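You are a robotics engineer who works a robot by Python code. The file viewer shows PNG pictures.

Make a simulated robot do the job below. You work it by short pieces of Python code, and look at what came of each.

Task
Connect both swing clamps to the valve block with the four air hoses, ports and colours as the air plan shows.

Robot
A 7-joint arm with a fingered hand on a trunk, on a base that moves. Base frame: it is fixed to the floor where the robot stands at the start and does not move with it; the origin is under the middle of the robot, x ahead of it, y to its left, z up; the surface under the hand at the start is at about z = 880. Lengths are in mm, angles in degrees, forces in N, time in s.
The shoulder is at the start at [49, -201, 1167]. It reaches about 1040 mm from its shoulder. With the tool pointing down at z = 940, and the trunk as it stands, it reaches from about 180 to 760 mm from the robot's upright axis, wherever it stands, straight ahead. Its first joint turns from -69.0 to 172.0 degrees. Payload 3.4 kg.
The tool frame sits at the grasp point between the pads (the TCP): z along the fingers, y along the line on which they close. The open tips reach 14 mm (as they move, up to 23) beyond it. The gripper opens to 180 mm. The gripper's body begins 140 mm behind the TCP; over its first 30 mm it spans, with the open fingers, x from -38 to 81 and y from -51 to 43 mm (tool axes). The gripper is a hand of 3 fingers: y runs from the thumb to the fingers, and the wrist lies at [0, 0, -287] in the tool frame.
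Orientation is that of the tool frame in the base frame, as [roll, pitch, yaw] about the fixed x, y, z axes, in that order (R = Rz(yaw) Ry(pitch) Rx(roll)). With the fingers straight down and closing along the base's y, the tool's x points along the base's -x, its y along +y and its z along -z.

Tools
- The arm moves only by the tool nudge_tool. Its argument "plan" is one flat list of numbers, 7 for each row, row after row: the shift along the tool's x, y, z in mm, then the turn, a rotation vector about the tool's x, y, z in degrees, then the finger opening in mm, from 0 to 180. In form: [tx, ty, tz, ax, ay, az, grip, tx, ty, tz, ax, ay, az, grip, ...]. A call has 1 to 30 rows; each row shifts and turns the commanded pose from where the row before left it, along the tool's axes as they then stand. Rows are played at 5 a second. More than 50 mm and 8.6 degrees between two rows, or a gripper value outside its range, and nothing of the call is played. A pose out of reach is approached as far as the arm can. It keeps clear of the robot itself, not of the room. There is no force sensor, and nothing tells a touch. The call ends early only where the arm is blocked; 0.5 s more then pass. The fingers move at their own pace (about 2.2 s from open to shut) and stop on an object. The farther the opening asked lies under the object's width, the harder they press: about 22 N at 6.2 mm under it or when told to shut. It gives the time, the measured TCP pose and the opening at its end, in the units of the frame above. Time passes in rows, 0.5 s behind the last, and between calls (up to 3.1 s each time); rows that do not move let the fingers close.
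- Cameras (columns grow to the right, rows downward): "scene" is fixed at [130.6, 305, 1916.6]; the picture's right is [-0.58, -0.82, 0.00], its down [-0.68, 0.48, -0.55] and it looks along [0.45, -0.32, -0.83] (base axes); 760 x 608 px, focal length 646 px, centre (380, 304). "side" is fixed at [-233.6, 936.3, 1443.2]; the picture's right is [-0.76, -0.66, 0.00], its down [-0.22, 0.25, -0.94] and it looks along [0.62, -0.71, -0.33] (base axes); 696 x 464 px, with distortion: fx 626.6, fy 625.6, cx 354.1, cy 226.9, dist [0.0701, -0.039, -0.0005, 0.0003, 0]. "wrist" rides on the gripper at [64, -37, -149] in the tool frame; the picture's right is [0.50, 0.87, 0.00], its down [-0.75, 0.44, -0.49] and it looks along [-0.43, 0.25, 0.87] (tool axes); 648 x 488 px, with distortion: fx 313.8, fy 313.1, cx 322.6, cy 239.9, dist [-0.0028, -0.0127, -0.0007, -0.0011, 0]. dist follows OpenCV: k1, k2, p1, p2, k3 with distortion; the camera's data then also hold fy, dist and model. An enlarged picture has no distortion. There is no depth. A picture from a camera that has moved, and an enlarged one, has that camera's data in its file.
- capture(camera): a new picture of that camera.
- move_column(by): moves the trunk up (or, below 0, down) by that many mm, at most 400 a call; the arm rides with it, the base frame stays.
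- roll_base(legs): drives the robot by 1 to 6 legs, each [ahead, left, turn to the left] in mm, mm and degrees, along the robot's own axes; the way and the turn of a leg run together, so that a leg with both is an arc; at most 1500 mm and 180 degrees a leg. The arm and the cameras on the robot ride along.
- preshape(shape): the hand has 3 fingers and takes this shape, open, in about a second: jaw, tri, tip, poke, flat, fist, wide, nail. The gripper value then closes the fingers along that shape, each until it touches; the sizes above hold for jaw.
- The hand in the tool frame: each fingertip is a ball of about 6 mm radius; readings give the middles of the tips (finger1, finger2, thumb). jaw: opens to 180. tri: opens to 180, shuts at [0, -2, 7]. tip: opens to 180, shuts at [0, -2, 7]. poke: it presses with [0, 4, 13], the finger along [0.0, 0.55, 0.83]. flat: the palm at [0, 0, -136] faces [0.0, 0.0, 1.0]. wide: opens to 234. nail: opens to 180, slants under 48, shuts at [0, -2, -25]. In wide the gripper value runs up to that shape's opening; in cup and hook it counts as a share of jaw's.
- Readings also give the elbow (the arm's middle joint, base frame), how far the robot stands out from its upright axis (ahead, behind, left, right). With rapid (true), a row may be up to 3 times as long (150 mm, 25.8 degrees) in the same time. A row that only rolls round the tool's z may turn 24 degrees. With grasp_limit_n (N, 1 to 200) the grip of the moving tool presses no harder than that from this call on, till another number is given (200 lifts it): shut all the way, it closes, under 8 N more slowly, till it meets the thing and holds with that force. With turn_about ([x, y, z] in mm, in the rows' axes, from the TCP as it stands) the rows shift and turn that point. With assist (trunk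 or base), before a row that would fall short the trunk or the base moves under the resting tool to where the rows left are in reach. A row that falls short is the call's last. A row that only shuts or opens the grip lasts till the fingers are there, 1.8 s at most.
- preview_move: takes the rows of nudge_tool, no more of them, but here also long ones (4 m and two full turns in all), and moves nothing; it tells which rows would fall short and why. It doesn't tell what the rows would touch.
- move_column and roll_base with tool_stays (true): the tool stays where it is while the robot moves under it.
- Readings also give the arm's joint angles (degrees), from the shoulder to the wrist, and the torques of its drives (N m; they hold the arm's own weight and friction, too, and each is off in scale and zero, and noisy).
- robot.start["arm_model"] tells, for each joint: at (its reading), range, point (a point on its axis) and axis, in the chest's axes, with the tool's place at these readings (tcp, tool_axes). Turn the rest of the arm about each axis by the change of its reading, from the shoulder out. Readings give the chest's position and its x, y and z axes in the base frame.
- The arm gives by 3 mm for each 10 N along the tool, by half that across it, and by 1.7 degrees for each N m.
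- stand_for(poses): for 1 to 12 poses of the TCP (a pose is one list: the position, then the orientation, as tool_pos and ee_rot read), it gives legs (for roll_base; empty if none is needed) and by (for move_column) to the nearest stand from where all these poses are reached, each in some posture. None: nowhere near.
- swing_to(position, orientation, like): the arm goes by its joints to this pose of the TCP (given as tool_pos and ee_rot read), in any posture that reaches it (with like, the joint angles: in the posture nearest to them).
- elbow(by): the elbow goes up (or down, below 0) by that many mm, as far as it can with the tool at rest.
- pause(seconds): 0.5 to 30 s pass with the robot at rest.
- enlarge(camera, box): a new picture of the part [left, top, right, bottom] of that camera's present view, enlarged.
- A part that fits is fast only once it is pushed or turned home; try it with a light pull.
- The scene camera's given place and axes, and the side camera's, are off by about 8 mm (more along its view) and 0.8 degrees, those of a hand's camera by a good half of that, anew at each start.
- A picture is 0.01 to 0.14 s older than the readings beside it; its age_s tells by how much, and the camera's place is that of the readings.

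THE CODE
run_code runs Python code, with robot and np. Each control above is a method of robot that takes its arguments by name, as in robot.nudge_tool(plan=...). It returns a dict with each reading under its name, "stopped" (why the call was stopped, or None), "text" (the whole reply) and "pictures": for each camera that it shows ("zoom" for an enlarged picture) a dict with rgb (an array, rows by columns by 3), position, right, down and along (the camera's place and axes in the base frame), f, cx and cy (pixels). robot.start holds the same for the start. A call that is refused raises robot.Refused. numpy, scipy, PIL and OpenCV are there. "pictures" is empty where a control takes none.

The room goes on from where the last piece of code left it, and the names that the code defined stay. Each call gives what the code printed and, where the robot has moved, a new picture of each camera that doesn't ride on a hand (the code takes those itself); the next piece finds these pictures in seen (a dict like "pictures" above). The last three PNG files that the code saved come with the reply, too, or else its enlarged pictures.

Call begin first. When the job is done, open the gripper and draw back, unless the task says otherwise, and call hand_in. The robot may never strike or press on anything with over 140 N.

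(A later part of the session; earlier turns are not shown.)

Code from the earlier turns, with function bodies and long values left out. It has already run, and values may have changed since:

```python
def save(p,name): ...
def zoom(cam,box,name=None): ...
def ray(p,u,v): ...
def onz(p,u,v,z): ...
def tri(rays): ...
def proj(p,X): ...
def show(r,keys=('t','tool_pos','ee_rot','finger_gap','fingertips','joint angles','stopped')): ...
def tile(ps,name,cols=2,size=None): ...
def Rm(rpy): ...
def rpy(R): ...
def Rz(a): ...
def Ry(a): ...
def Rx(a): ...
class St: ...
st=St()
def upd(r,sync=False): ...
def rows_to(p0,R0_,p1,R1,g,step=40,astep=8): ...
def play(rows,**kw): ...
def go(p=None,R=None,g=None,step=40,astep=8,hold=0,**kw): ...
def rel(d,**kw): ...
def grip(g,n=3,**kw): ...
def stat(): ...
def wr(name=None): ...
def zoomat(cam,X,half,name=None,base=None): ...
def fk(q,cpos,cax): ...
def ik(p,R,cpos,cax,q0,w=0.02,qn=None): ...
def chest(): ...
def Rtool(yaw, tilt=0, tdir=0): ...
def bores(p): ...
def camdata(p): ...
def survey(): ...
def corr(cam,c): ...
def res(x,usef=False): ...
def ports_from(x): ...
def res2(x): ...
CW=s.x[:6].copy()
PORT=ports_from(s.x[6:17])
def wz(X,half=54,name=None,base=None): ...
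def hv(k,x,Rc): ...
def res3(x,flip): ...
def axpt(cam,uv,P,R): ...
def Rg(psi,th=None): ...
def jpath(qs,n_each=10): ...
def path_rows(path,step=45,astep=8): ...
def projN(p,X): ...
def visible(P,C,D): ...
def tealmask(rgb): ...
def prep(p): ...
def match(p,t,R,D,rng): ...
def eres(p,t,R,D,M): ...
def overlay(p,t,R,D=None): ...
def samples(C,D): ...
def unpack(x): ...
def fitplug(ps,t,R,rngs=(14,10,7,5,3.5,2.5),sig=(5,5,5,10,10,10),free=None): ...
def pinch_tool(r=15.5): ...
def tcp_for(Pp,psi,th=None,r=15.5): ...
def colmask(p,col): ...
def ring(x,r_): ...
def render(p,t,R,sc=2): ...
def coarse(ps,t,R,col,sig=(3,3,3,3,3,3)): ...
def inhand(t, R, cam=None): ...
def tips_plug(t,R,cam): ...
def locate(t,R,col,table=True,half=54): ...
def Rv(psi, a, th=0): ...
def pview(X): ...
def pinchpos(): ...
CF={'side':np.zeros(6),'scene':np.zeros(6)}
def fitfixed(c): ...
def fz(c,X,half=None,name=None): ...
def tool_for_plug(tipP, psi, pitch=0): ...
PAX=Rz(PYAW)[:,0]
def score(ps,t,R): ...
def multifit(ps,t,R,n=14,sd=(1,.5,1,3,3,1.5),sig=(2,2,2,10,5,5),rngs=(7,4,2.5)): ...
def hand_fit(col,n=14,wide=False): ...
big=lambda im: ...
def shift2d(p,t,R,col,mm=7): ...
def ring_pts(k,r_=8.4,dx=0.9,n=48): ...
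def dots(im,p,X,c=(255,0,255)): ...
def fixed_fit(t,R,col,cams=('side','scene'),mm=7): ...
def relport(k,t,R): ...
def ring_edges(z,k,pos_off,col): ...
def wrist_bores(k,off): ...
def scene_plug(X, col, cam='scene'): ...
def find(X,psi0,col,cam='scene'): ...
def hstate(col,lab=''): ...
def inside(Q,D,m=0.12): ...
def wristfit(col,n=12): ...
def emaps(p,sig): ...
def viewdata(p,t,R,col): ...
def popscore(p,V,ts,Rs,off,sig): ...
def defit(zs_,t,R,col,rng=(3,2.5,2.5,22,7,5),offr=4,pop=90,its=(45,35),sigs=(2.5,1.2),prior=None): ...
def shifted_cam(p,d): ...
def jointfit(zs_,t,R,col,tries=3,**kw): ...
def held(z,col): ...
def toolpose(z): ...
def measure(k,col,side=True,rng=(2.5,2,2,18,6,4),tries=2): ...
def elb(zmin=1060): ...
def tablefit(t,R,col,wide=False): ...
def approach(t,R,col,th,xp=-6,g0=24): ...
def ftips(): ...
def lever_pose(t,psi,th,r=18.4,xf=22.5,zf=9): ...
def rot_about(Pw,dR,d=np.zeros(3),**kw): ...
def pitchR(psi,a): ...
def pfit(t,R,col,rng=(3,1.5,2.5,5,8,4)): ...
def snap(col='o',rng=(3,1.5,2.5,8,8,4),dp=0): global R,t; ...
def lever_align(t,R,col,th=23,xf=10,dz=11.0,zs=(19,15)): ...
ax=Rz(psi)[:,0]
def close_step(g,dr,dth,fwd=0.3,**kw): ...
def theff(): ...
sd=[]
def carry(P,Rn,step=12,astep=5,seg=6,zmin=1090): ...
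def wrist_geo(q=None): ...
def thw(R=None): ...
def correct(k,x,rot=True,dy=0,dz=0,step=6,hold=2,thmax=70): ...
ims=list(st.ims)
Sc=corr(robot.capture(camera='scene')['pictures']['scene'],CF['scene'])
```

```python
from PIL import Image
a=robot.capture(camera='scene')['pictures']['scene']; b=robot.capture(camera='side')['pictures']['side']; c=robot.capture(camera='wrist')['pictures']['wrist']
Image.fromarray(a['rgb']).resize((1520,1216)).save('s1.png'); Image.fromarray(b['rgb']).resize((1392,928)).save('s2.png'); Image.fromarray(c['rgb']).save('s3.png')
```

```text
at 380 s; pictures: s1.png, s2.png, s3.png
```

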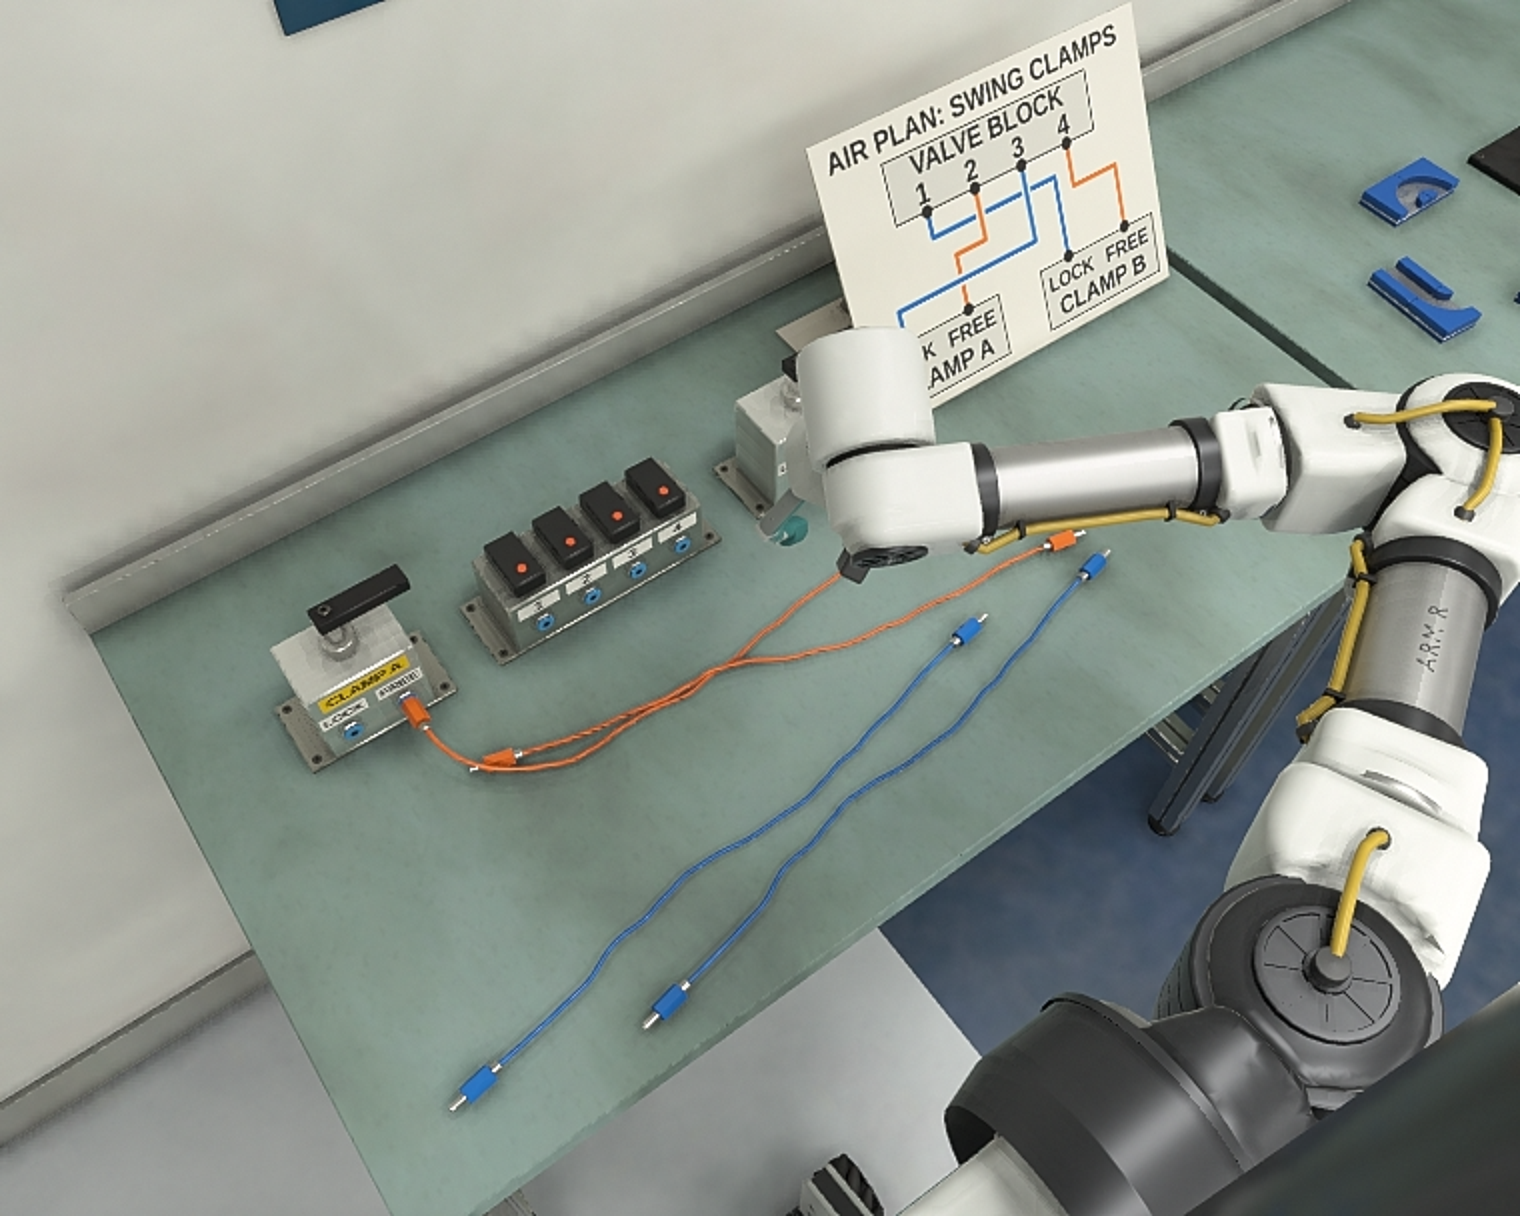

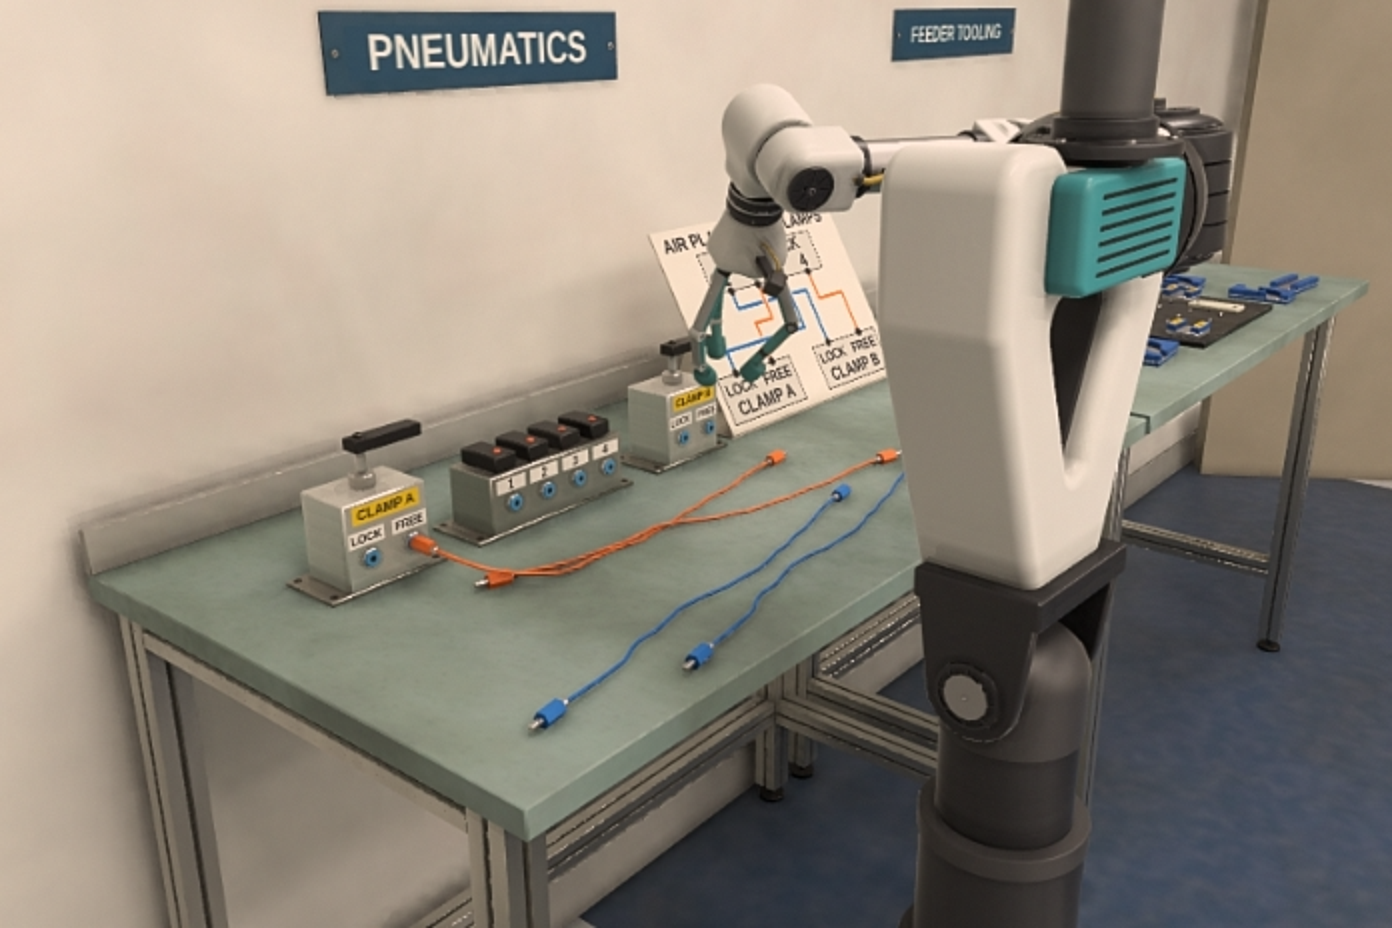

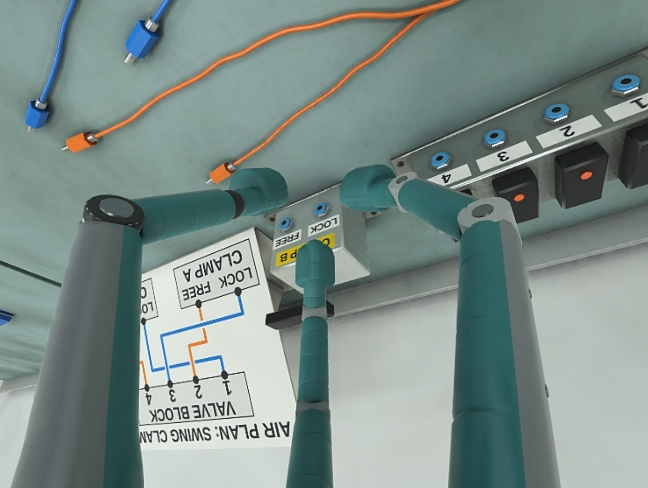

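```python
col='o'
t,R=find([711,-281],-80,col,cam='side')
w=corr(wr(),CW); print(proj(w,t))
z=wz(t); t2,R2,_=jointfit([z],t,R,col,rng=(8,8,.5,.5,.7,12),tries=2); print(t2,rpy(R2),jointfit.F,jointfit.sc)
psi=rpy(R2)[2]
P,Rn=lever_pose(np.array([t2[0],t2[1],886.9]),psi,23,xf=9.5,zf=30)
rows=rows_to(st.cp,st.cR,P+[0,0,60],Rn,24,40,8)
print(robot.preview_move(plan=[float(x) for r in rows for x in r])['text'])
tile([st.fim,overlay(z,t2,R2)],'a.png')
```

```text
found [ 712.16 -278.12  887.  ] -83.4 106
[220.81 170.48]
[ 715.26 -279.34  887.11] [ -0.31   0.62 -83.07] [483, 481] [105]
every row is in reach
fingertips at the last pose, as now bent (base frame): [[739.0, -261.0, 965.0], [724.0, -294.0, 978.0], [699.0, -265.0, 965.0]]
at 380 s; pictures: scene, side, a.png
```

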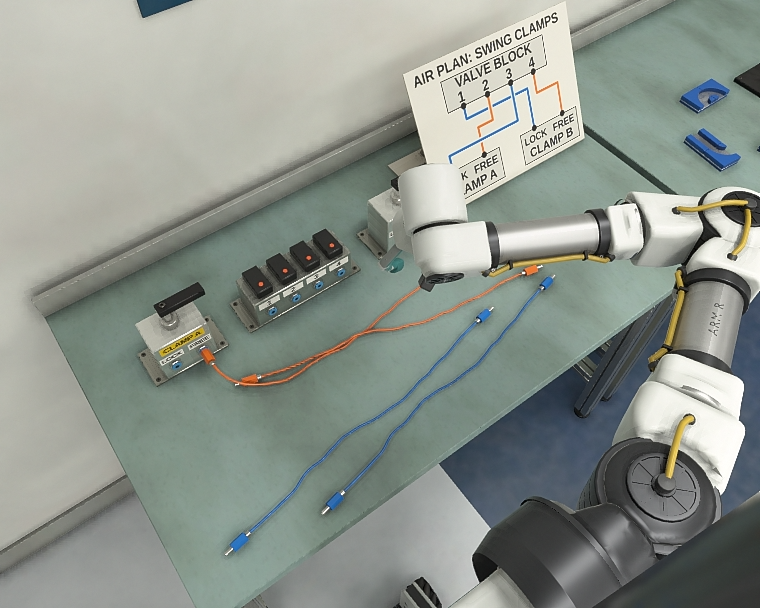

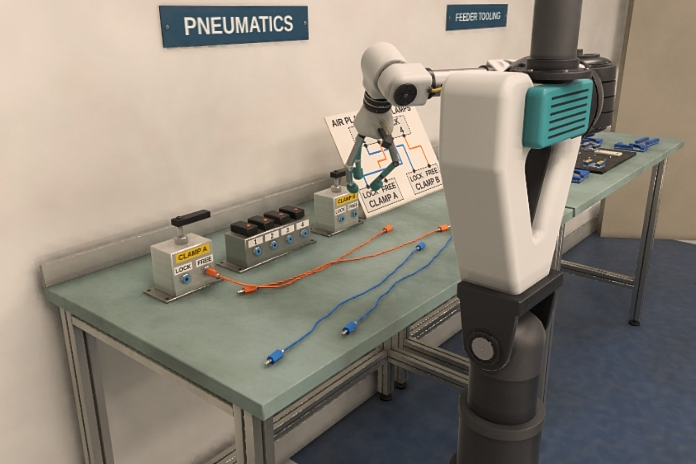

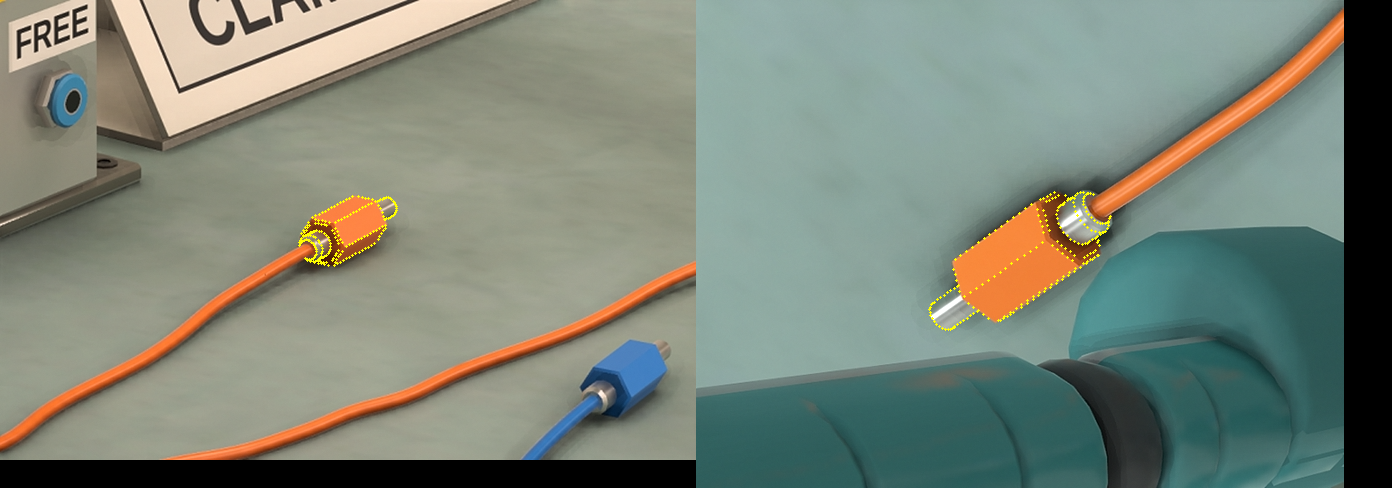

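```python
t,R=t2,Rz(psi)
go(P+[0,0,70],Rn,g=24,hold=1); stat(); print(st.r['elbow'])
t,R,z=lever_align(t,R,col,xf=9.5); stat(); print(st.r['elbow'])
tile([overlay(z,t,R),fz('side',t,60)],'a.png')
```

```text
t 382.4 p [ 720.  -271.2  985.6] rpy [168.   20.1  64.9] err [ 5.97 -1.95 -0.55] [-0.3   0.12  0.07] gap 24.3 tips [[16.3, 9.3, 7.4], [-15.6, 9.7, 7.0], [0.1, -17.3, 6.4]] q [82.0, 59.2, -88.9, 98.8, 64.7, -97.1, 62.4]
[369.7, -305.5, 1270.3]
[ 713.38 -279.85  887.23] [ -0.13   0.5  -83.42] [348, 343] [71]
-0.5 -0.6 [ 712.23 -278.97  886.66] [  0.06   0.65 -83.39] [82] [[-15.8, 15.8, 6.9], [9.6, 0.3, 18.4], [-15.4, -15.3, 8.1]]
-0.3 0 [ 712.47 -280.62  886.97] [ -0.04   0.61 -83.4 ] [79] [[-15.9, 16.6, 3.6], [9.4, 0.9, 15.2], [-15.8, -14.6, 4.9]]
t 386.5 p [ 712.  -268.6  900.4] rpy [167.6  20.3  64.2] err [ 5.59 -0.1  -0.42] [-0.08 -0.07  0.24] gap 24.3 tips [[16.3, 9.3, 7.4], [-15.6, 9.7, 7.0], [0.1, -17.3, 6.4]] q [75.1, 57.9, -92.3, 96.7, 59.9, -89.5, 66.5]
[370.5, -300.5, 1239.8]
at 387 s; pictures: scene, side, a.png
```

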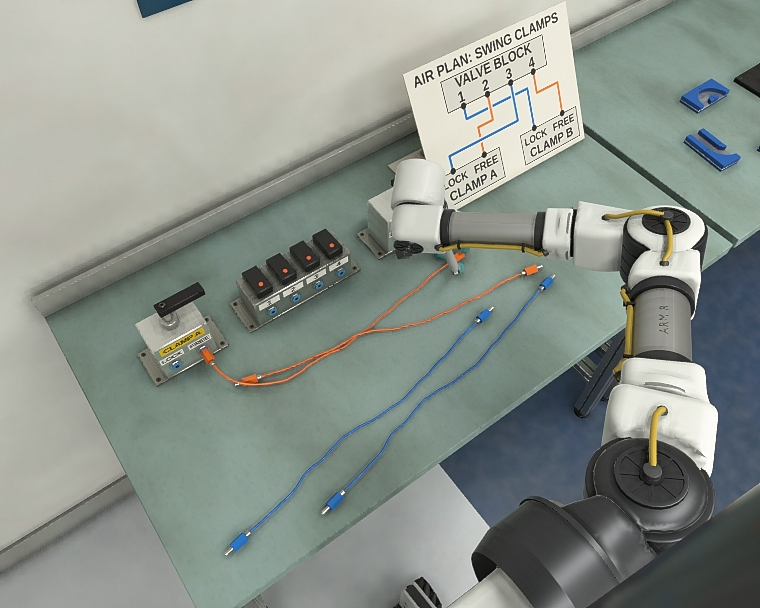

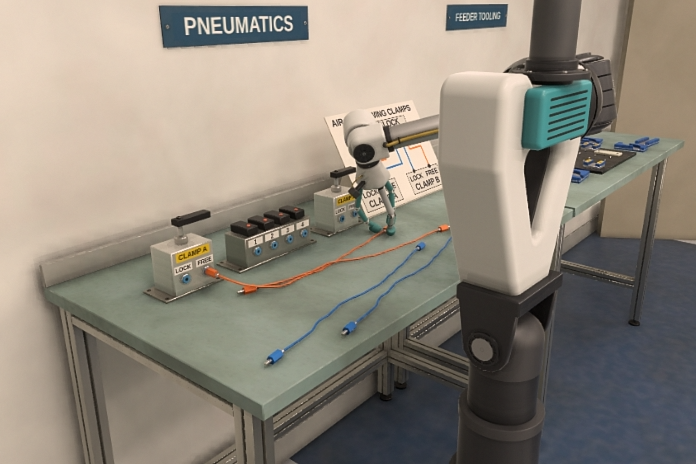

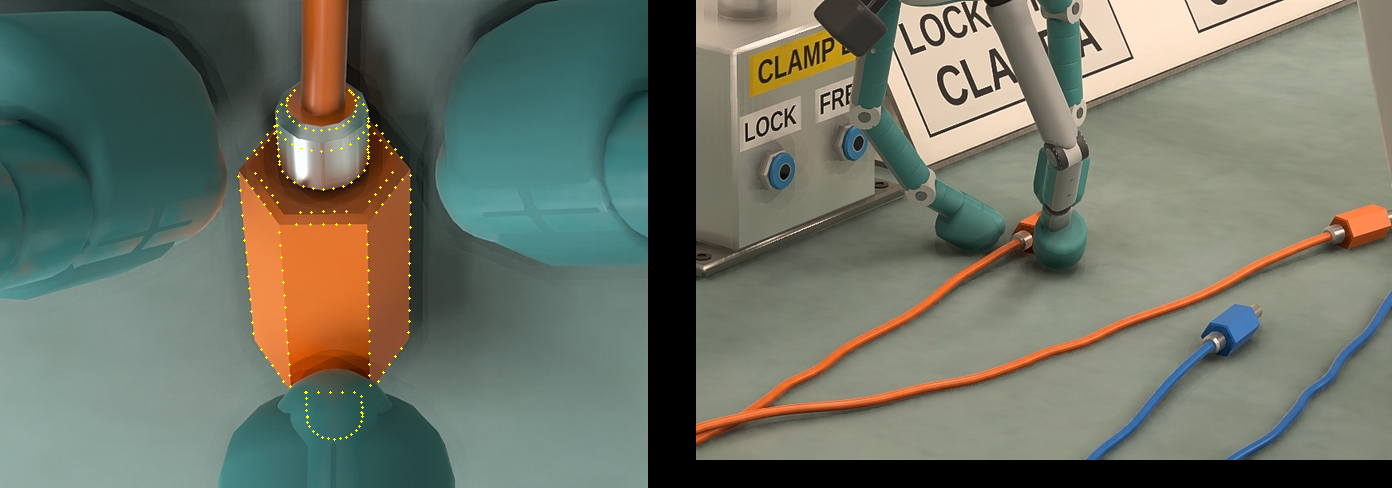

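```python
st.cp=st.p.copy()
def lever(col,t0,R0_,z,lat=True):
    global t,R,psi,ax,ims,sd
    t,R=t0,R0_; ims=[];sd=[]
    psi=rpy(R)[2]; ax=Rz(psi)[:,0]; T=tips_plug(t,Rz(psi),z)
    dy=.3-(T[1][1]+(T[0][1]+T[2][1])/2)/2 if lat else 0
    rel(Rz(psi)@[9.5-T[1][0],dy,11.0-T[1][2]],step=2,hold=1,grasp_limit_n=4)
    rel(7*ax+[0,0,-.5],step=1.5,hold=1)
    t=t+5*ax; snap(col,rng=(5,1.5,3,5,10,4),dp=9)
lever(col,t,R,z)
tile(ims+sd,'a.png')
```

```text
rpy [ -0.2  16.4 -83.4] z 890.3 [319, 316] [81] tips [[-10.3, 16.3, -5.5], [9.7, 0.3, 11.7], [-10.4, -14.8, -4.4]] gap 24.1 err [0.6 0.5 2.5]
   r [18.8, 16.9, 17.3]
at 390 s; pictures: scene, side, a.png
```

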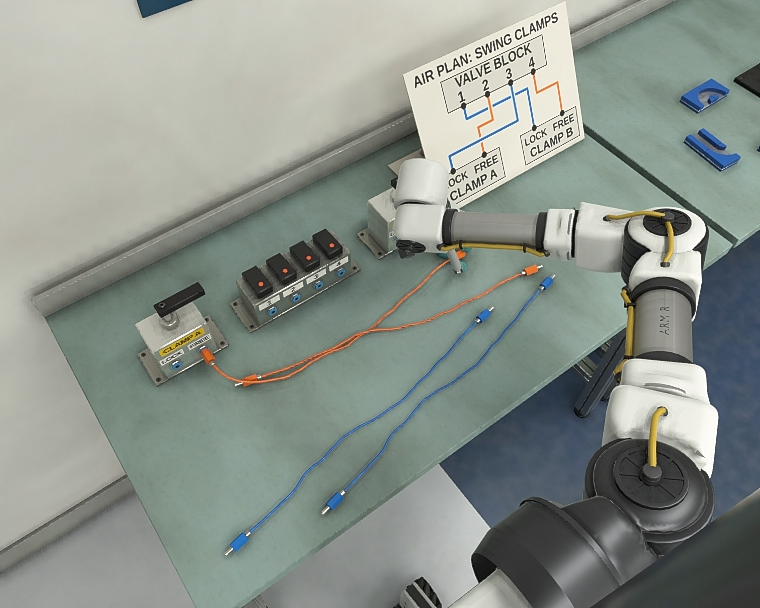

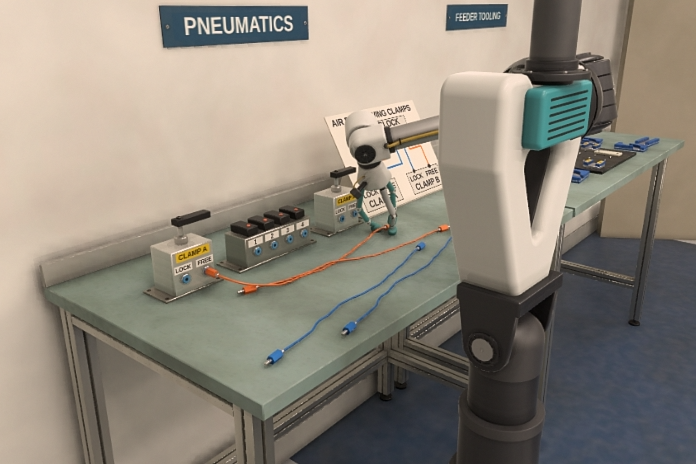

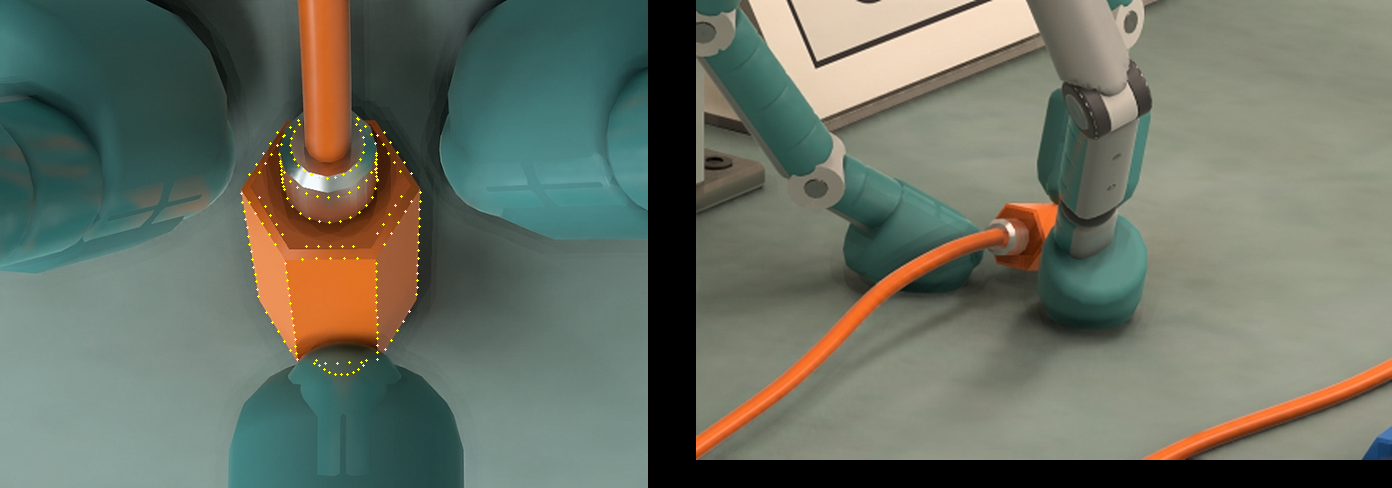

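```python
ims=[];sd=[]
close_step(20,1.8,3.5); snap(col)
close_step(16,1.8,3.5); snap(col)
close_step(12,1.0,2,grasp_limit_n=6); snap(col)
tile(ims+sd,'a.png',cols=3,size=(486,366))
```

```text
rpy [  0.    9.2 -83.7] z 889.5 [322, 318] [80] tips [[-5.5, 12.5, -0.4], [10.8, -0.4, 11.0], [-6.5, -12.6, -0.9]] gap 21.3 err [0.9 0.  2.2]
   r [14.2, 13.2, 14.7]
rpy [ -0.3   9.8 -84.3] z 889.6 [301, 298] [67] tips [[-5.1, 12.4, -0.9], [10.9, 0.8, 11.5], [-5.2, -12.1, -1.3]] gap 20.9 err [0.1 0.8 1.3]
   r [14.2, 13.6, 13.9]
rpy [ -0.2  11.3 -83.5] z 889.6 [280, 277] [58] tips [[-4.4, 12.4, -1.6], [9.7, 0.7, 10.9], [-4.8, -12.1, -2.2]] gap 21.2 err [0.8 0.7 1.8]
   r [14.2, 12.3, 13.9]
at 392 s; pictures: scene, side, a.png
```

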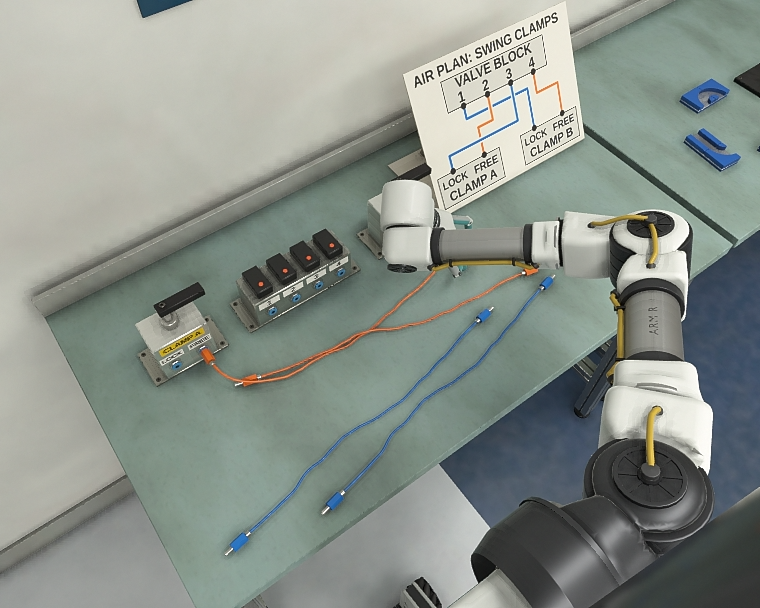

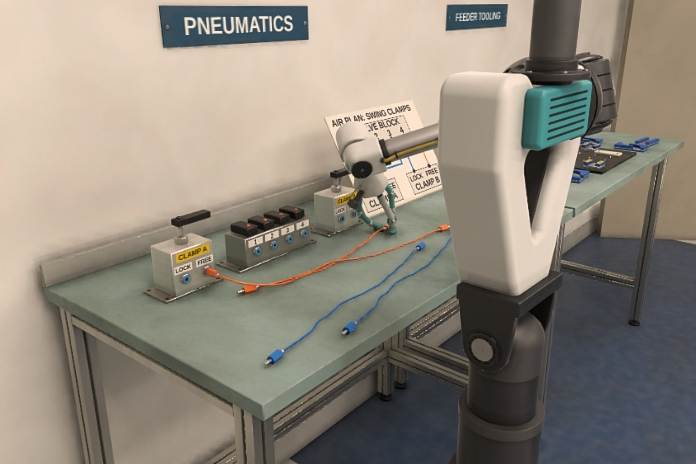

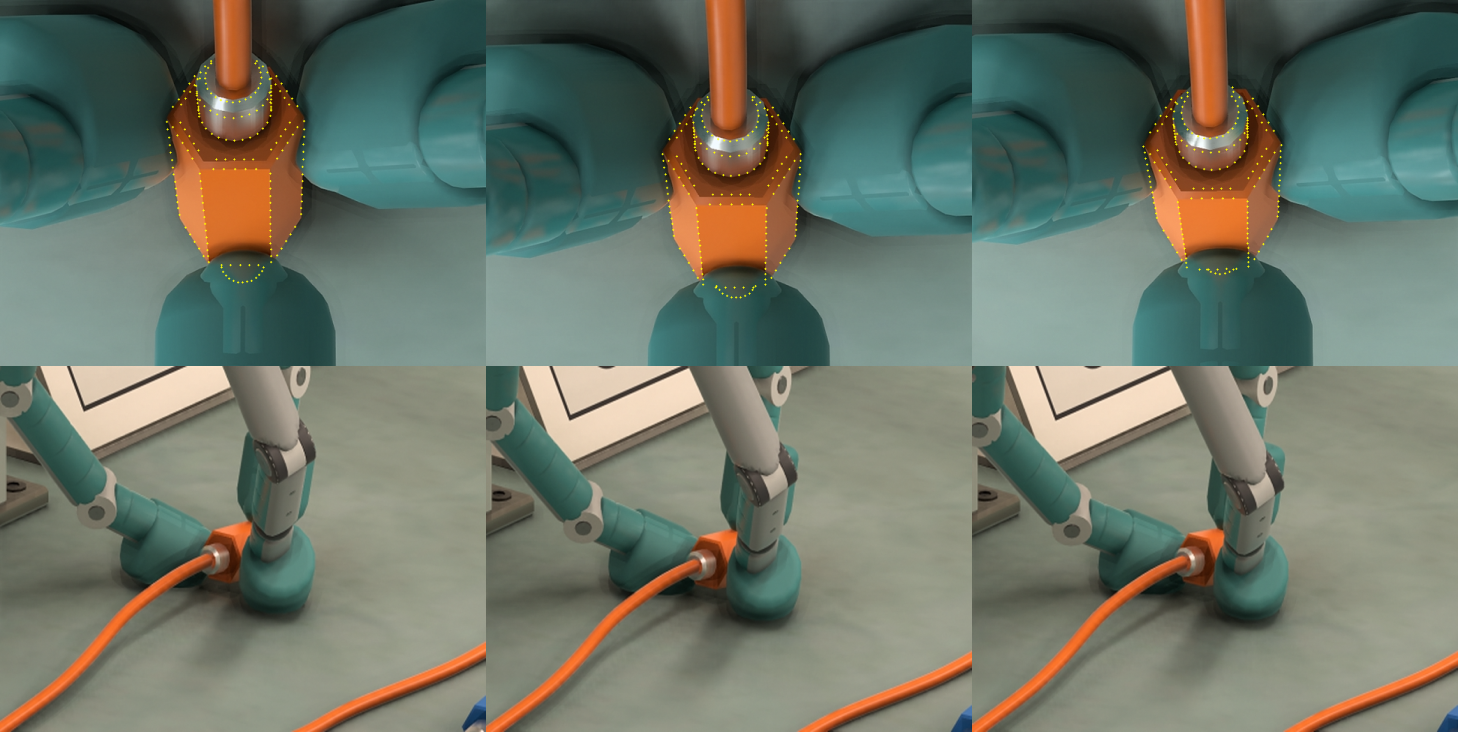

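```python
ims=[];sd=[]
rel([0,0,12],step=4,hold=1); t=t+[0,0,10]; snap(col,rng=(4,1.5,4,8,14,4),dp=10); print(theff())
tile(ims+sd,'a.png')
```

```text
rpy [ -1.3  15.  -82.6] z 899.2 [275, 274] [60] tips [[-4.4, 11.3, -1.8], [8.9, 0.4, 11.9], [-4.8, -11.7, -2.3]] gap 20.9 err [-0.5  0.4 -0.4]
   r [13.3, 12.1, 13.9]
47.39458911052367
at 393 s; pictures: scene, side, a.png
```

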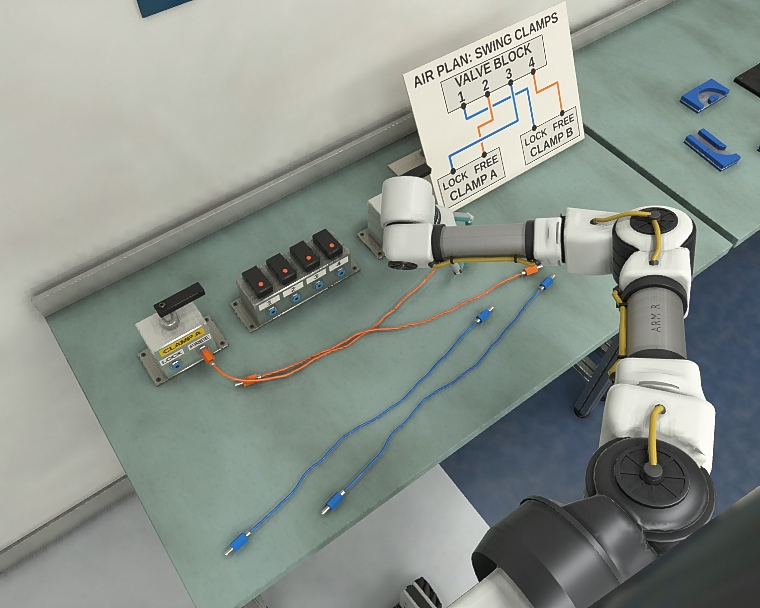

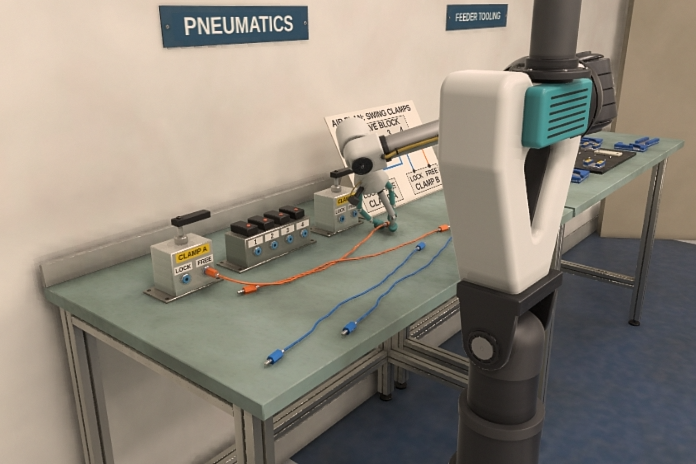

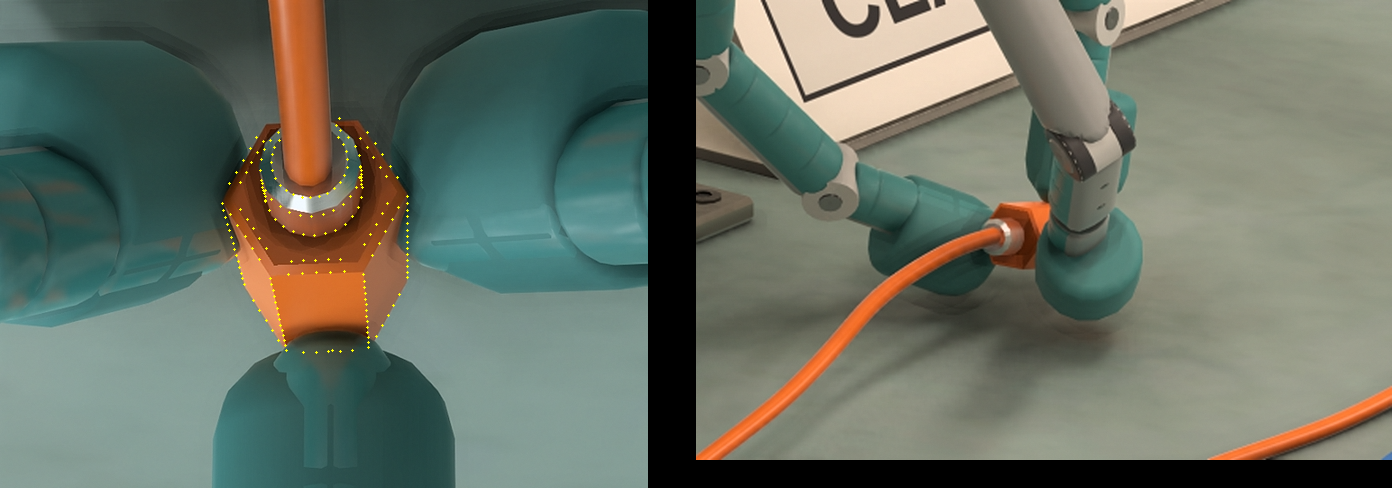

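```python
ims=[];sd=[]
grip(4,3,grasp_limit_n=6); snap(col,rng=(3,1.5,3,8,12,4),dp=5); print(theff())
grip(4,3,grasp_limit_n=9); snap(col,rng=(3,1.5,3,8,12,4),dp=5); print(theff())
tile(ims+sd,'a.png')
```

```text
rpy [ -1.4  14.8 -82.6] z 899.4 [273, 273] [71] tips [[-4.7, 11.4, -1.7], [8.7, 0.4, 11.9], [-5.0, -11.6, -2.2]] gap 20.9 err [-0.4  0.3 -0.1]
   r [13.3, 12.1, 13.9]
47.221966274177
rpy [  0.9  16.  -81.8] z 899.7 [261, 257] [62] tips [[-4.3, 12.1, -1.2], [8.3, 0.9, 11.7], [-5.2, -11.4, -2.3]] gap 20.3 err [-0.4  0.3 -0.1]
   r [13.1, 12.1, 13.9]
48.42544948686241
at 395 s; pictures: scene, side, a.png
```

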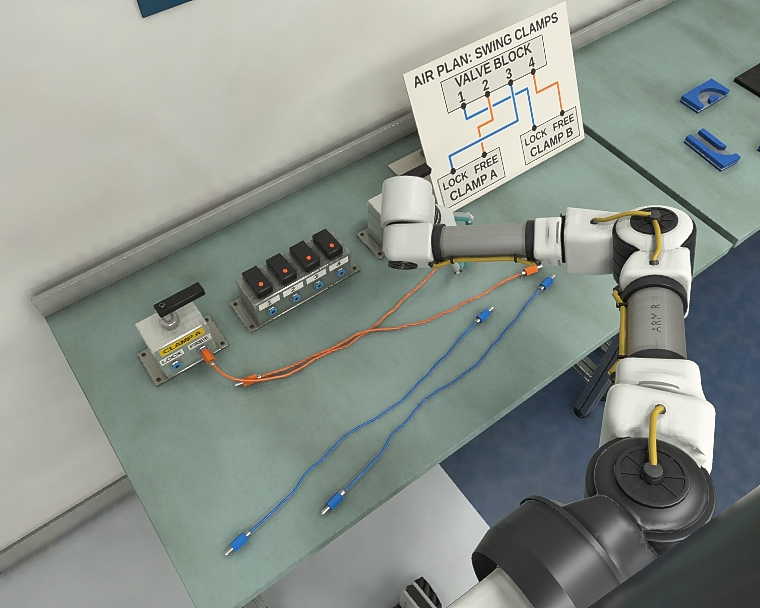

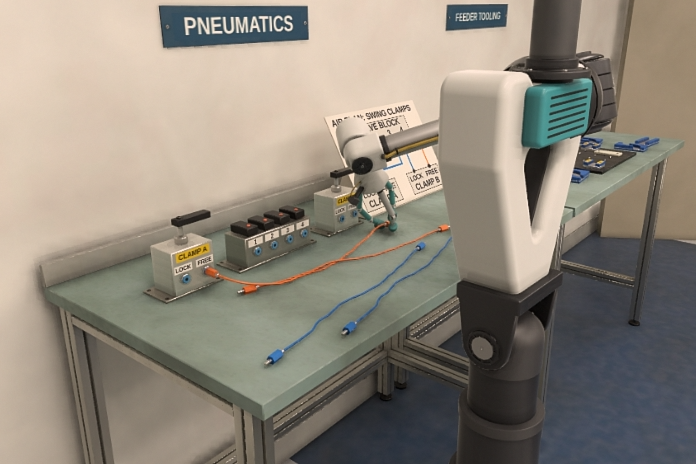

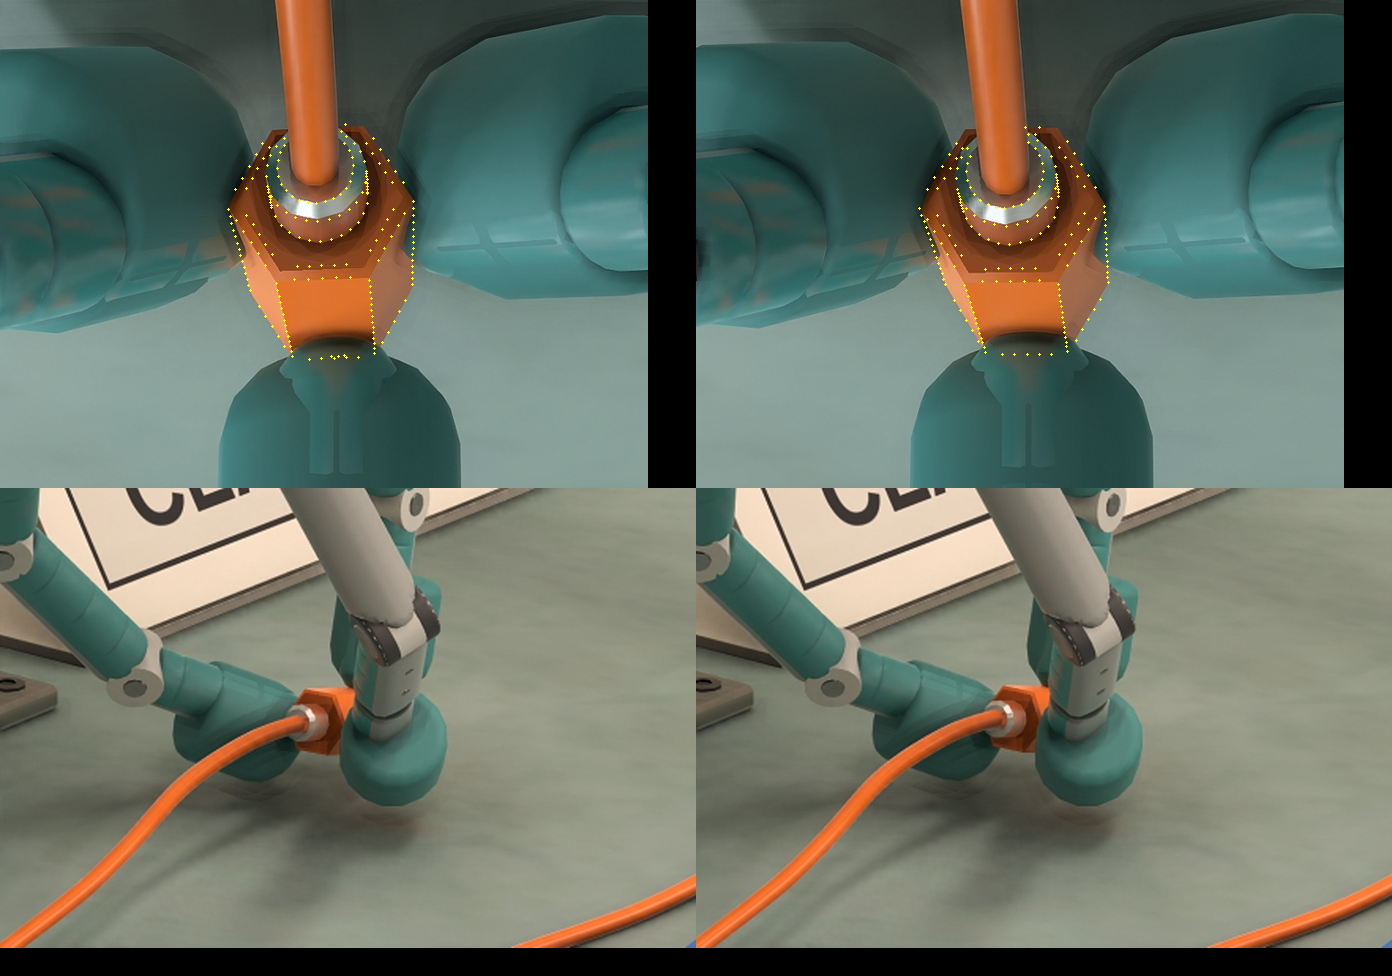

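```python
ims=[];sd=[]
for F in (13,18):
    grip(4,3,grasp_limit_n=F); snap(col,rng=(3,1.5,3,8,14,4),dp=5); print(F,theff())
    if theff()>56 or st.r['finger_gap']<12: break
tile(ims+sd,'a.png')
```

```text
rpy [ -0.8  18.5 -82.9] z 900.2 [240, 239] [75] tips [[-4.5, 10.9, -2.0], [8.3, 0.5, 11.7], [-3.8, -11.6, -2.4]] gap 19.7 err [-0.4  0.3 -0.1]
   r [12.7, 12.1, 13.3]
13 50.98048575084433
rpy [ -0.9  20.  -83. ] z 900.6 [234, 233] [59] tips [[-2.9, 10.2, -3.1], [8.9, 0.6, 11.8], [-2.8, -11.5, -2.7]] gap 19.3 err [-0.4  0.3 -0.1]
   r [12.2, 12.1, 13.3]
18 52.48541989410735
at 396 s; pictures: scene, side, a.png
```

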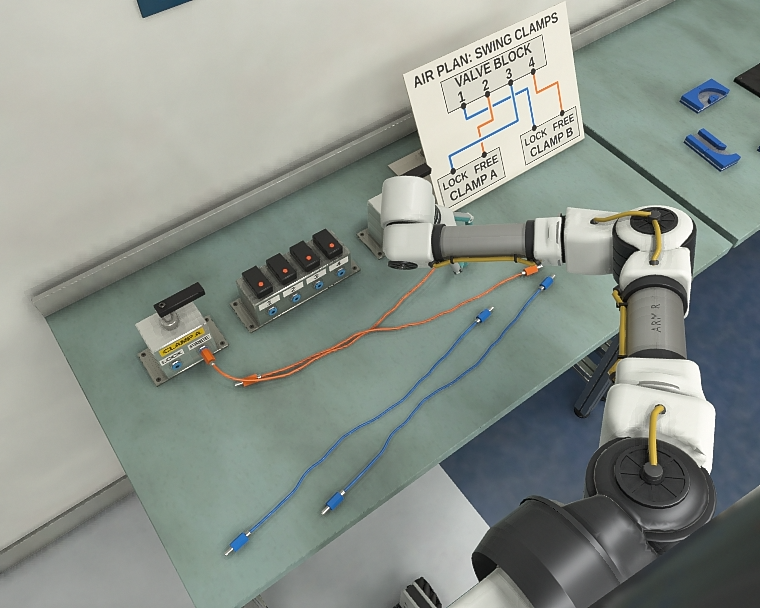

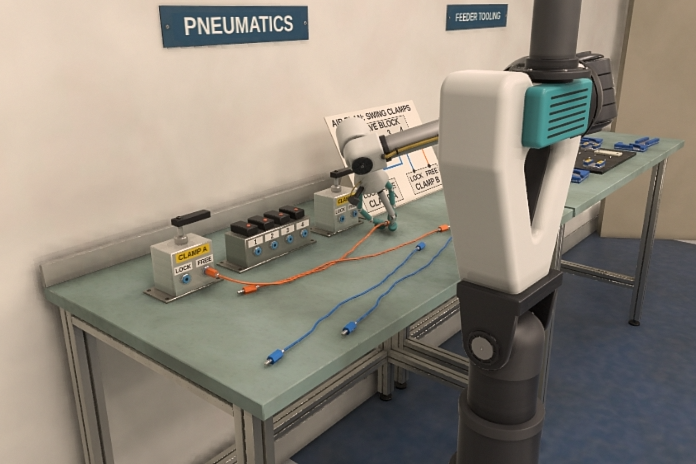

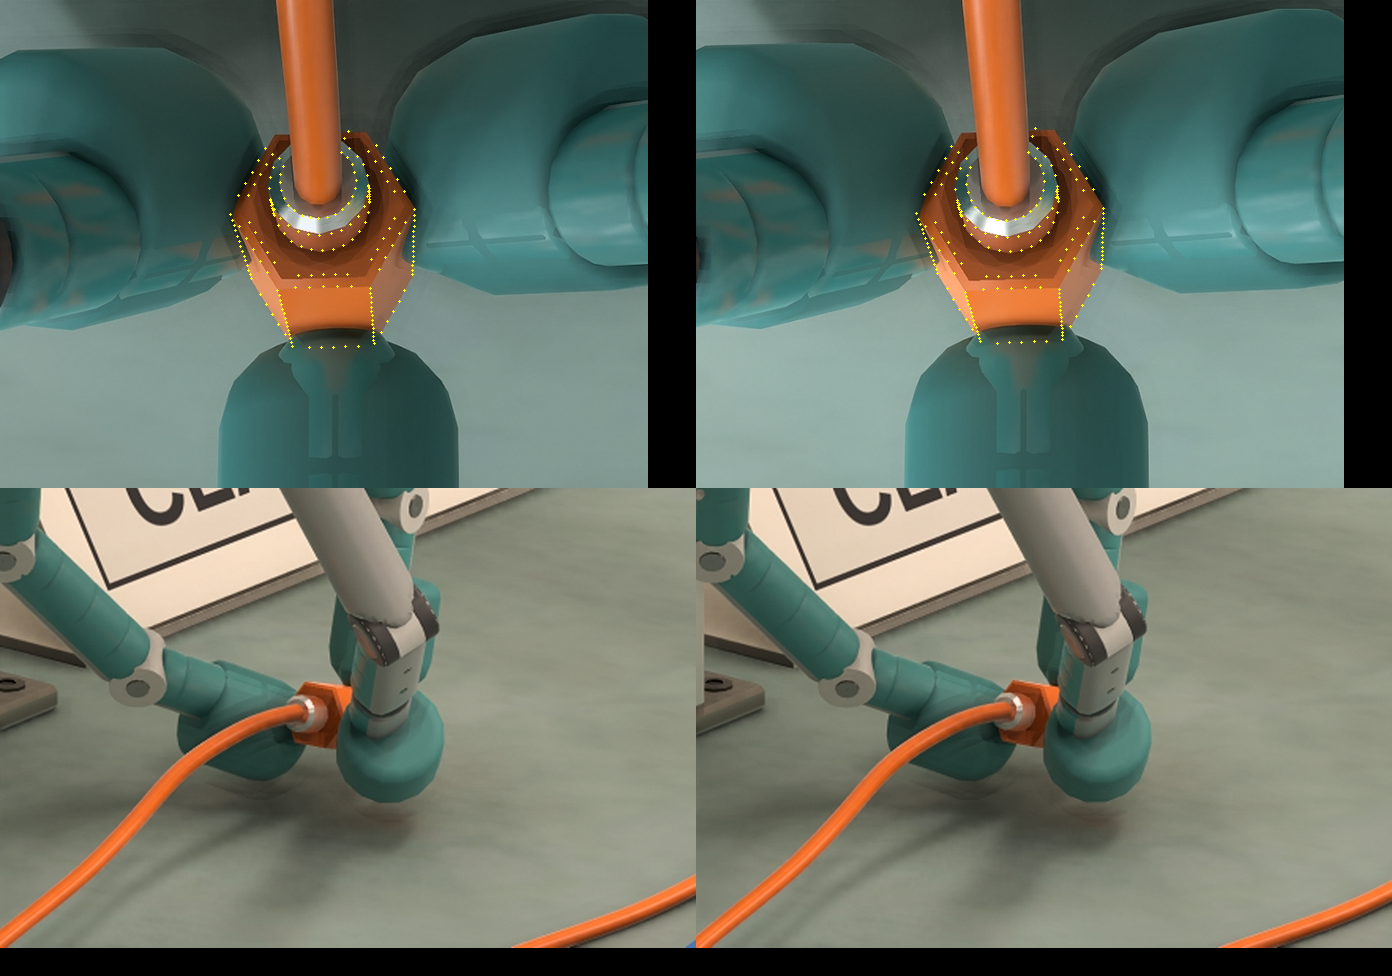

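```python
ims=[];sd=[]
for F in (22,22):
    grip(4,5,grasp_limit_n=F); snap(col,rng=(3,1.5,3,8,14,4),dp=3); print(F,theff())
    if theff()>60 or st.r['finger_gap']<12: break
tile(ims+sd,'a.png')
```

```text
rpy [ -1.5  21.2 -83. ] z 900.7 [224, 224] [62] tips [[-3.0, 10.1, -3.2], [6.9, 1.3, 10.7], [-3.6, -10.7, -3.1]] gap 19.6 err [-0.4  0.3 -0.1]
   r [12.2, 10.3, 12.8]
22 53.647055674519216
rpy [ -1.5  21.2 -83. ] z 900.7 [224, 224] [67] tips [[-3.0, 10.1, -3.2], [6.8, 1.3, 10.7], [-3.6, -10.7, -3.1]] gap 19.6 err [-0.4  0.3 -0.1]
   r [12.2, 10.3, 12.8]
22 53.643953918303886
at 398 s; pictures: scene, side, a.png
```

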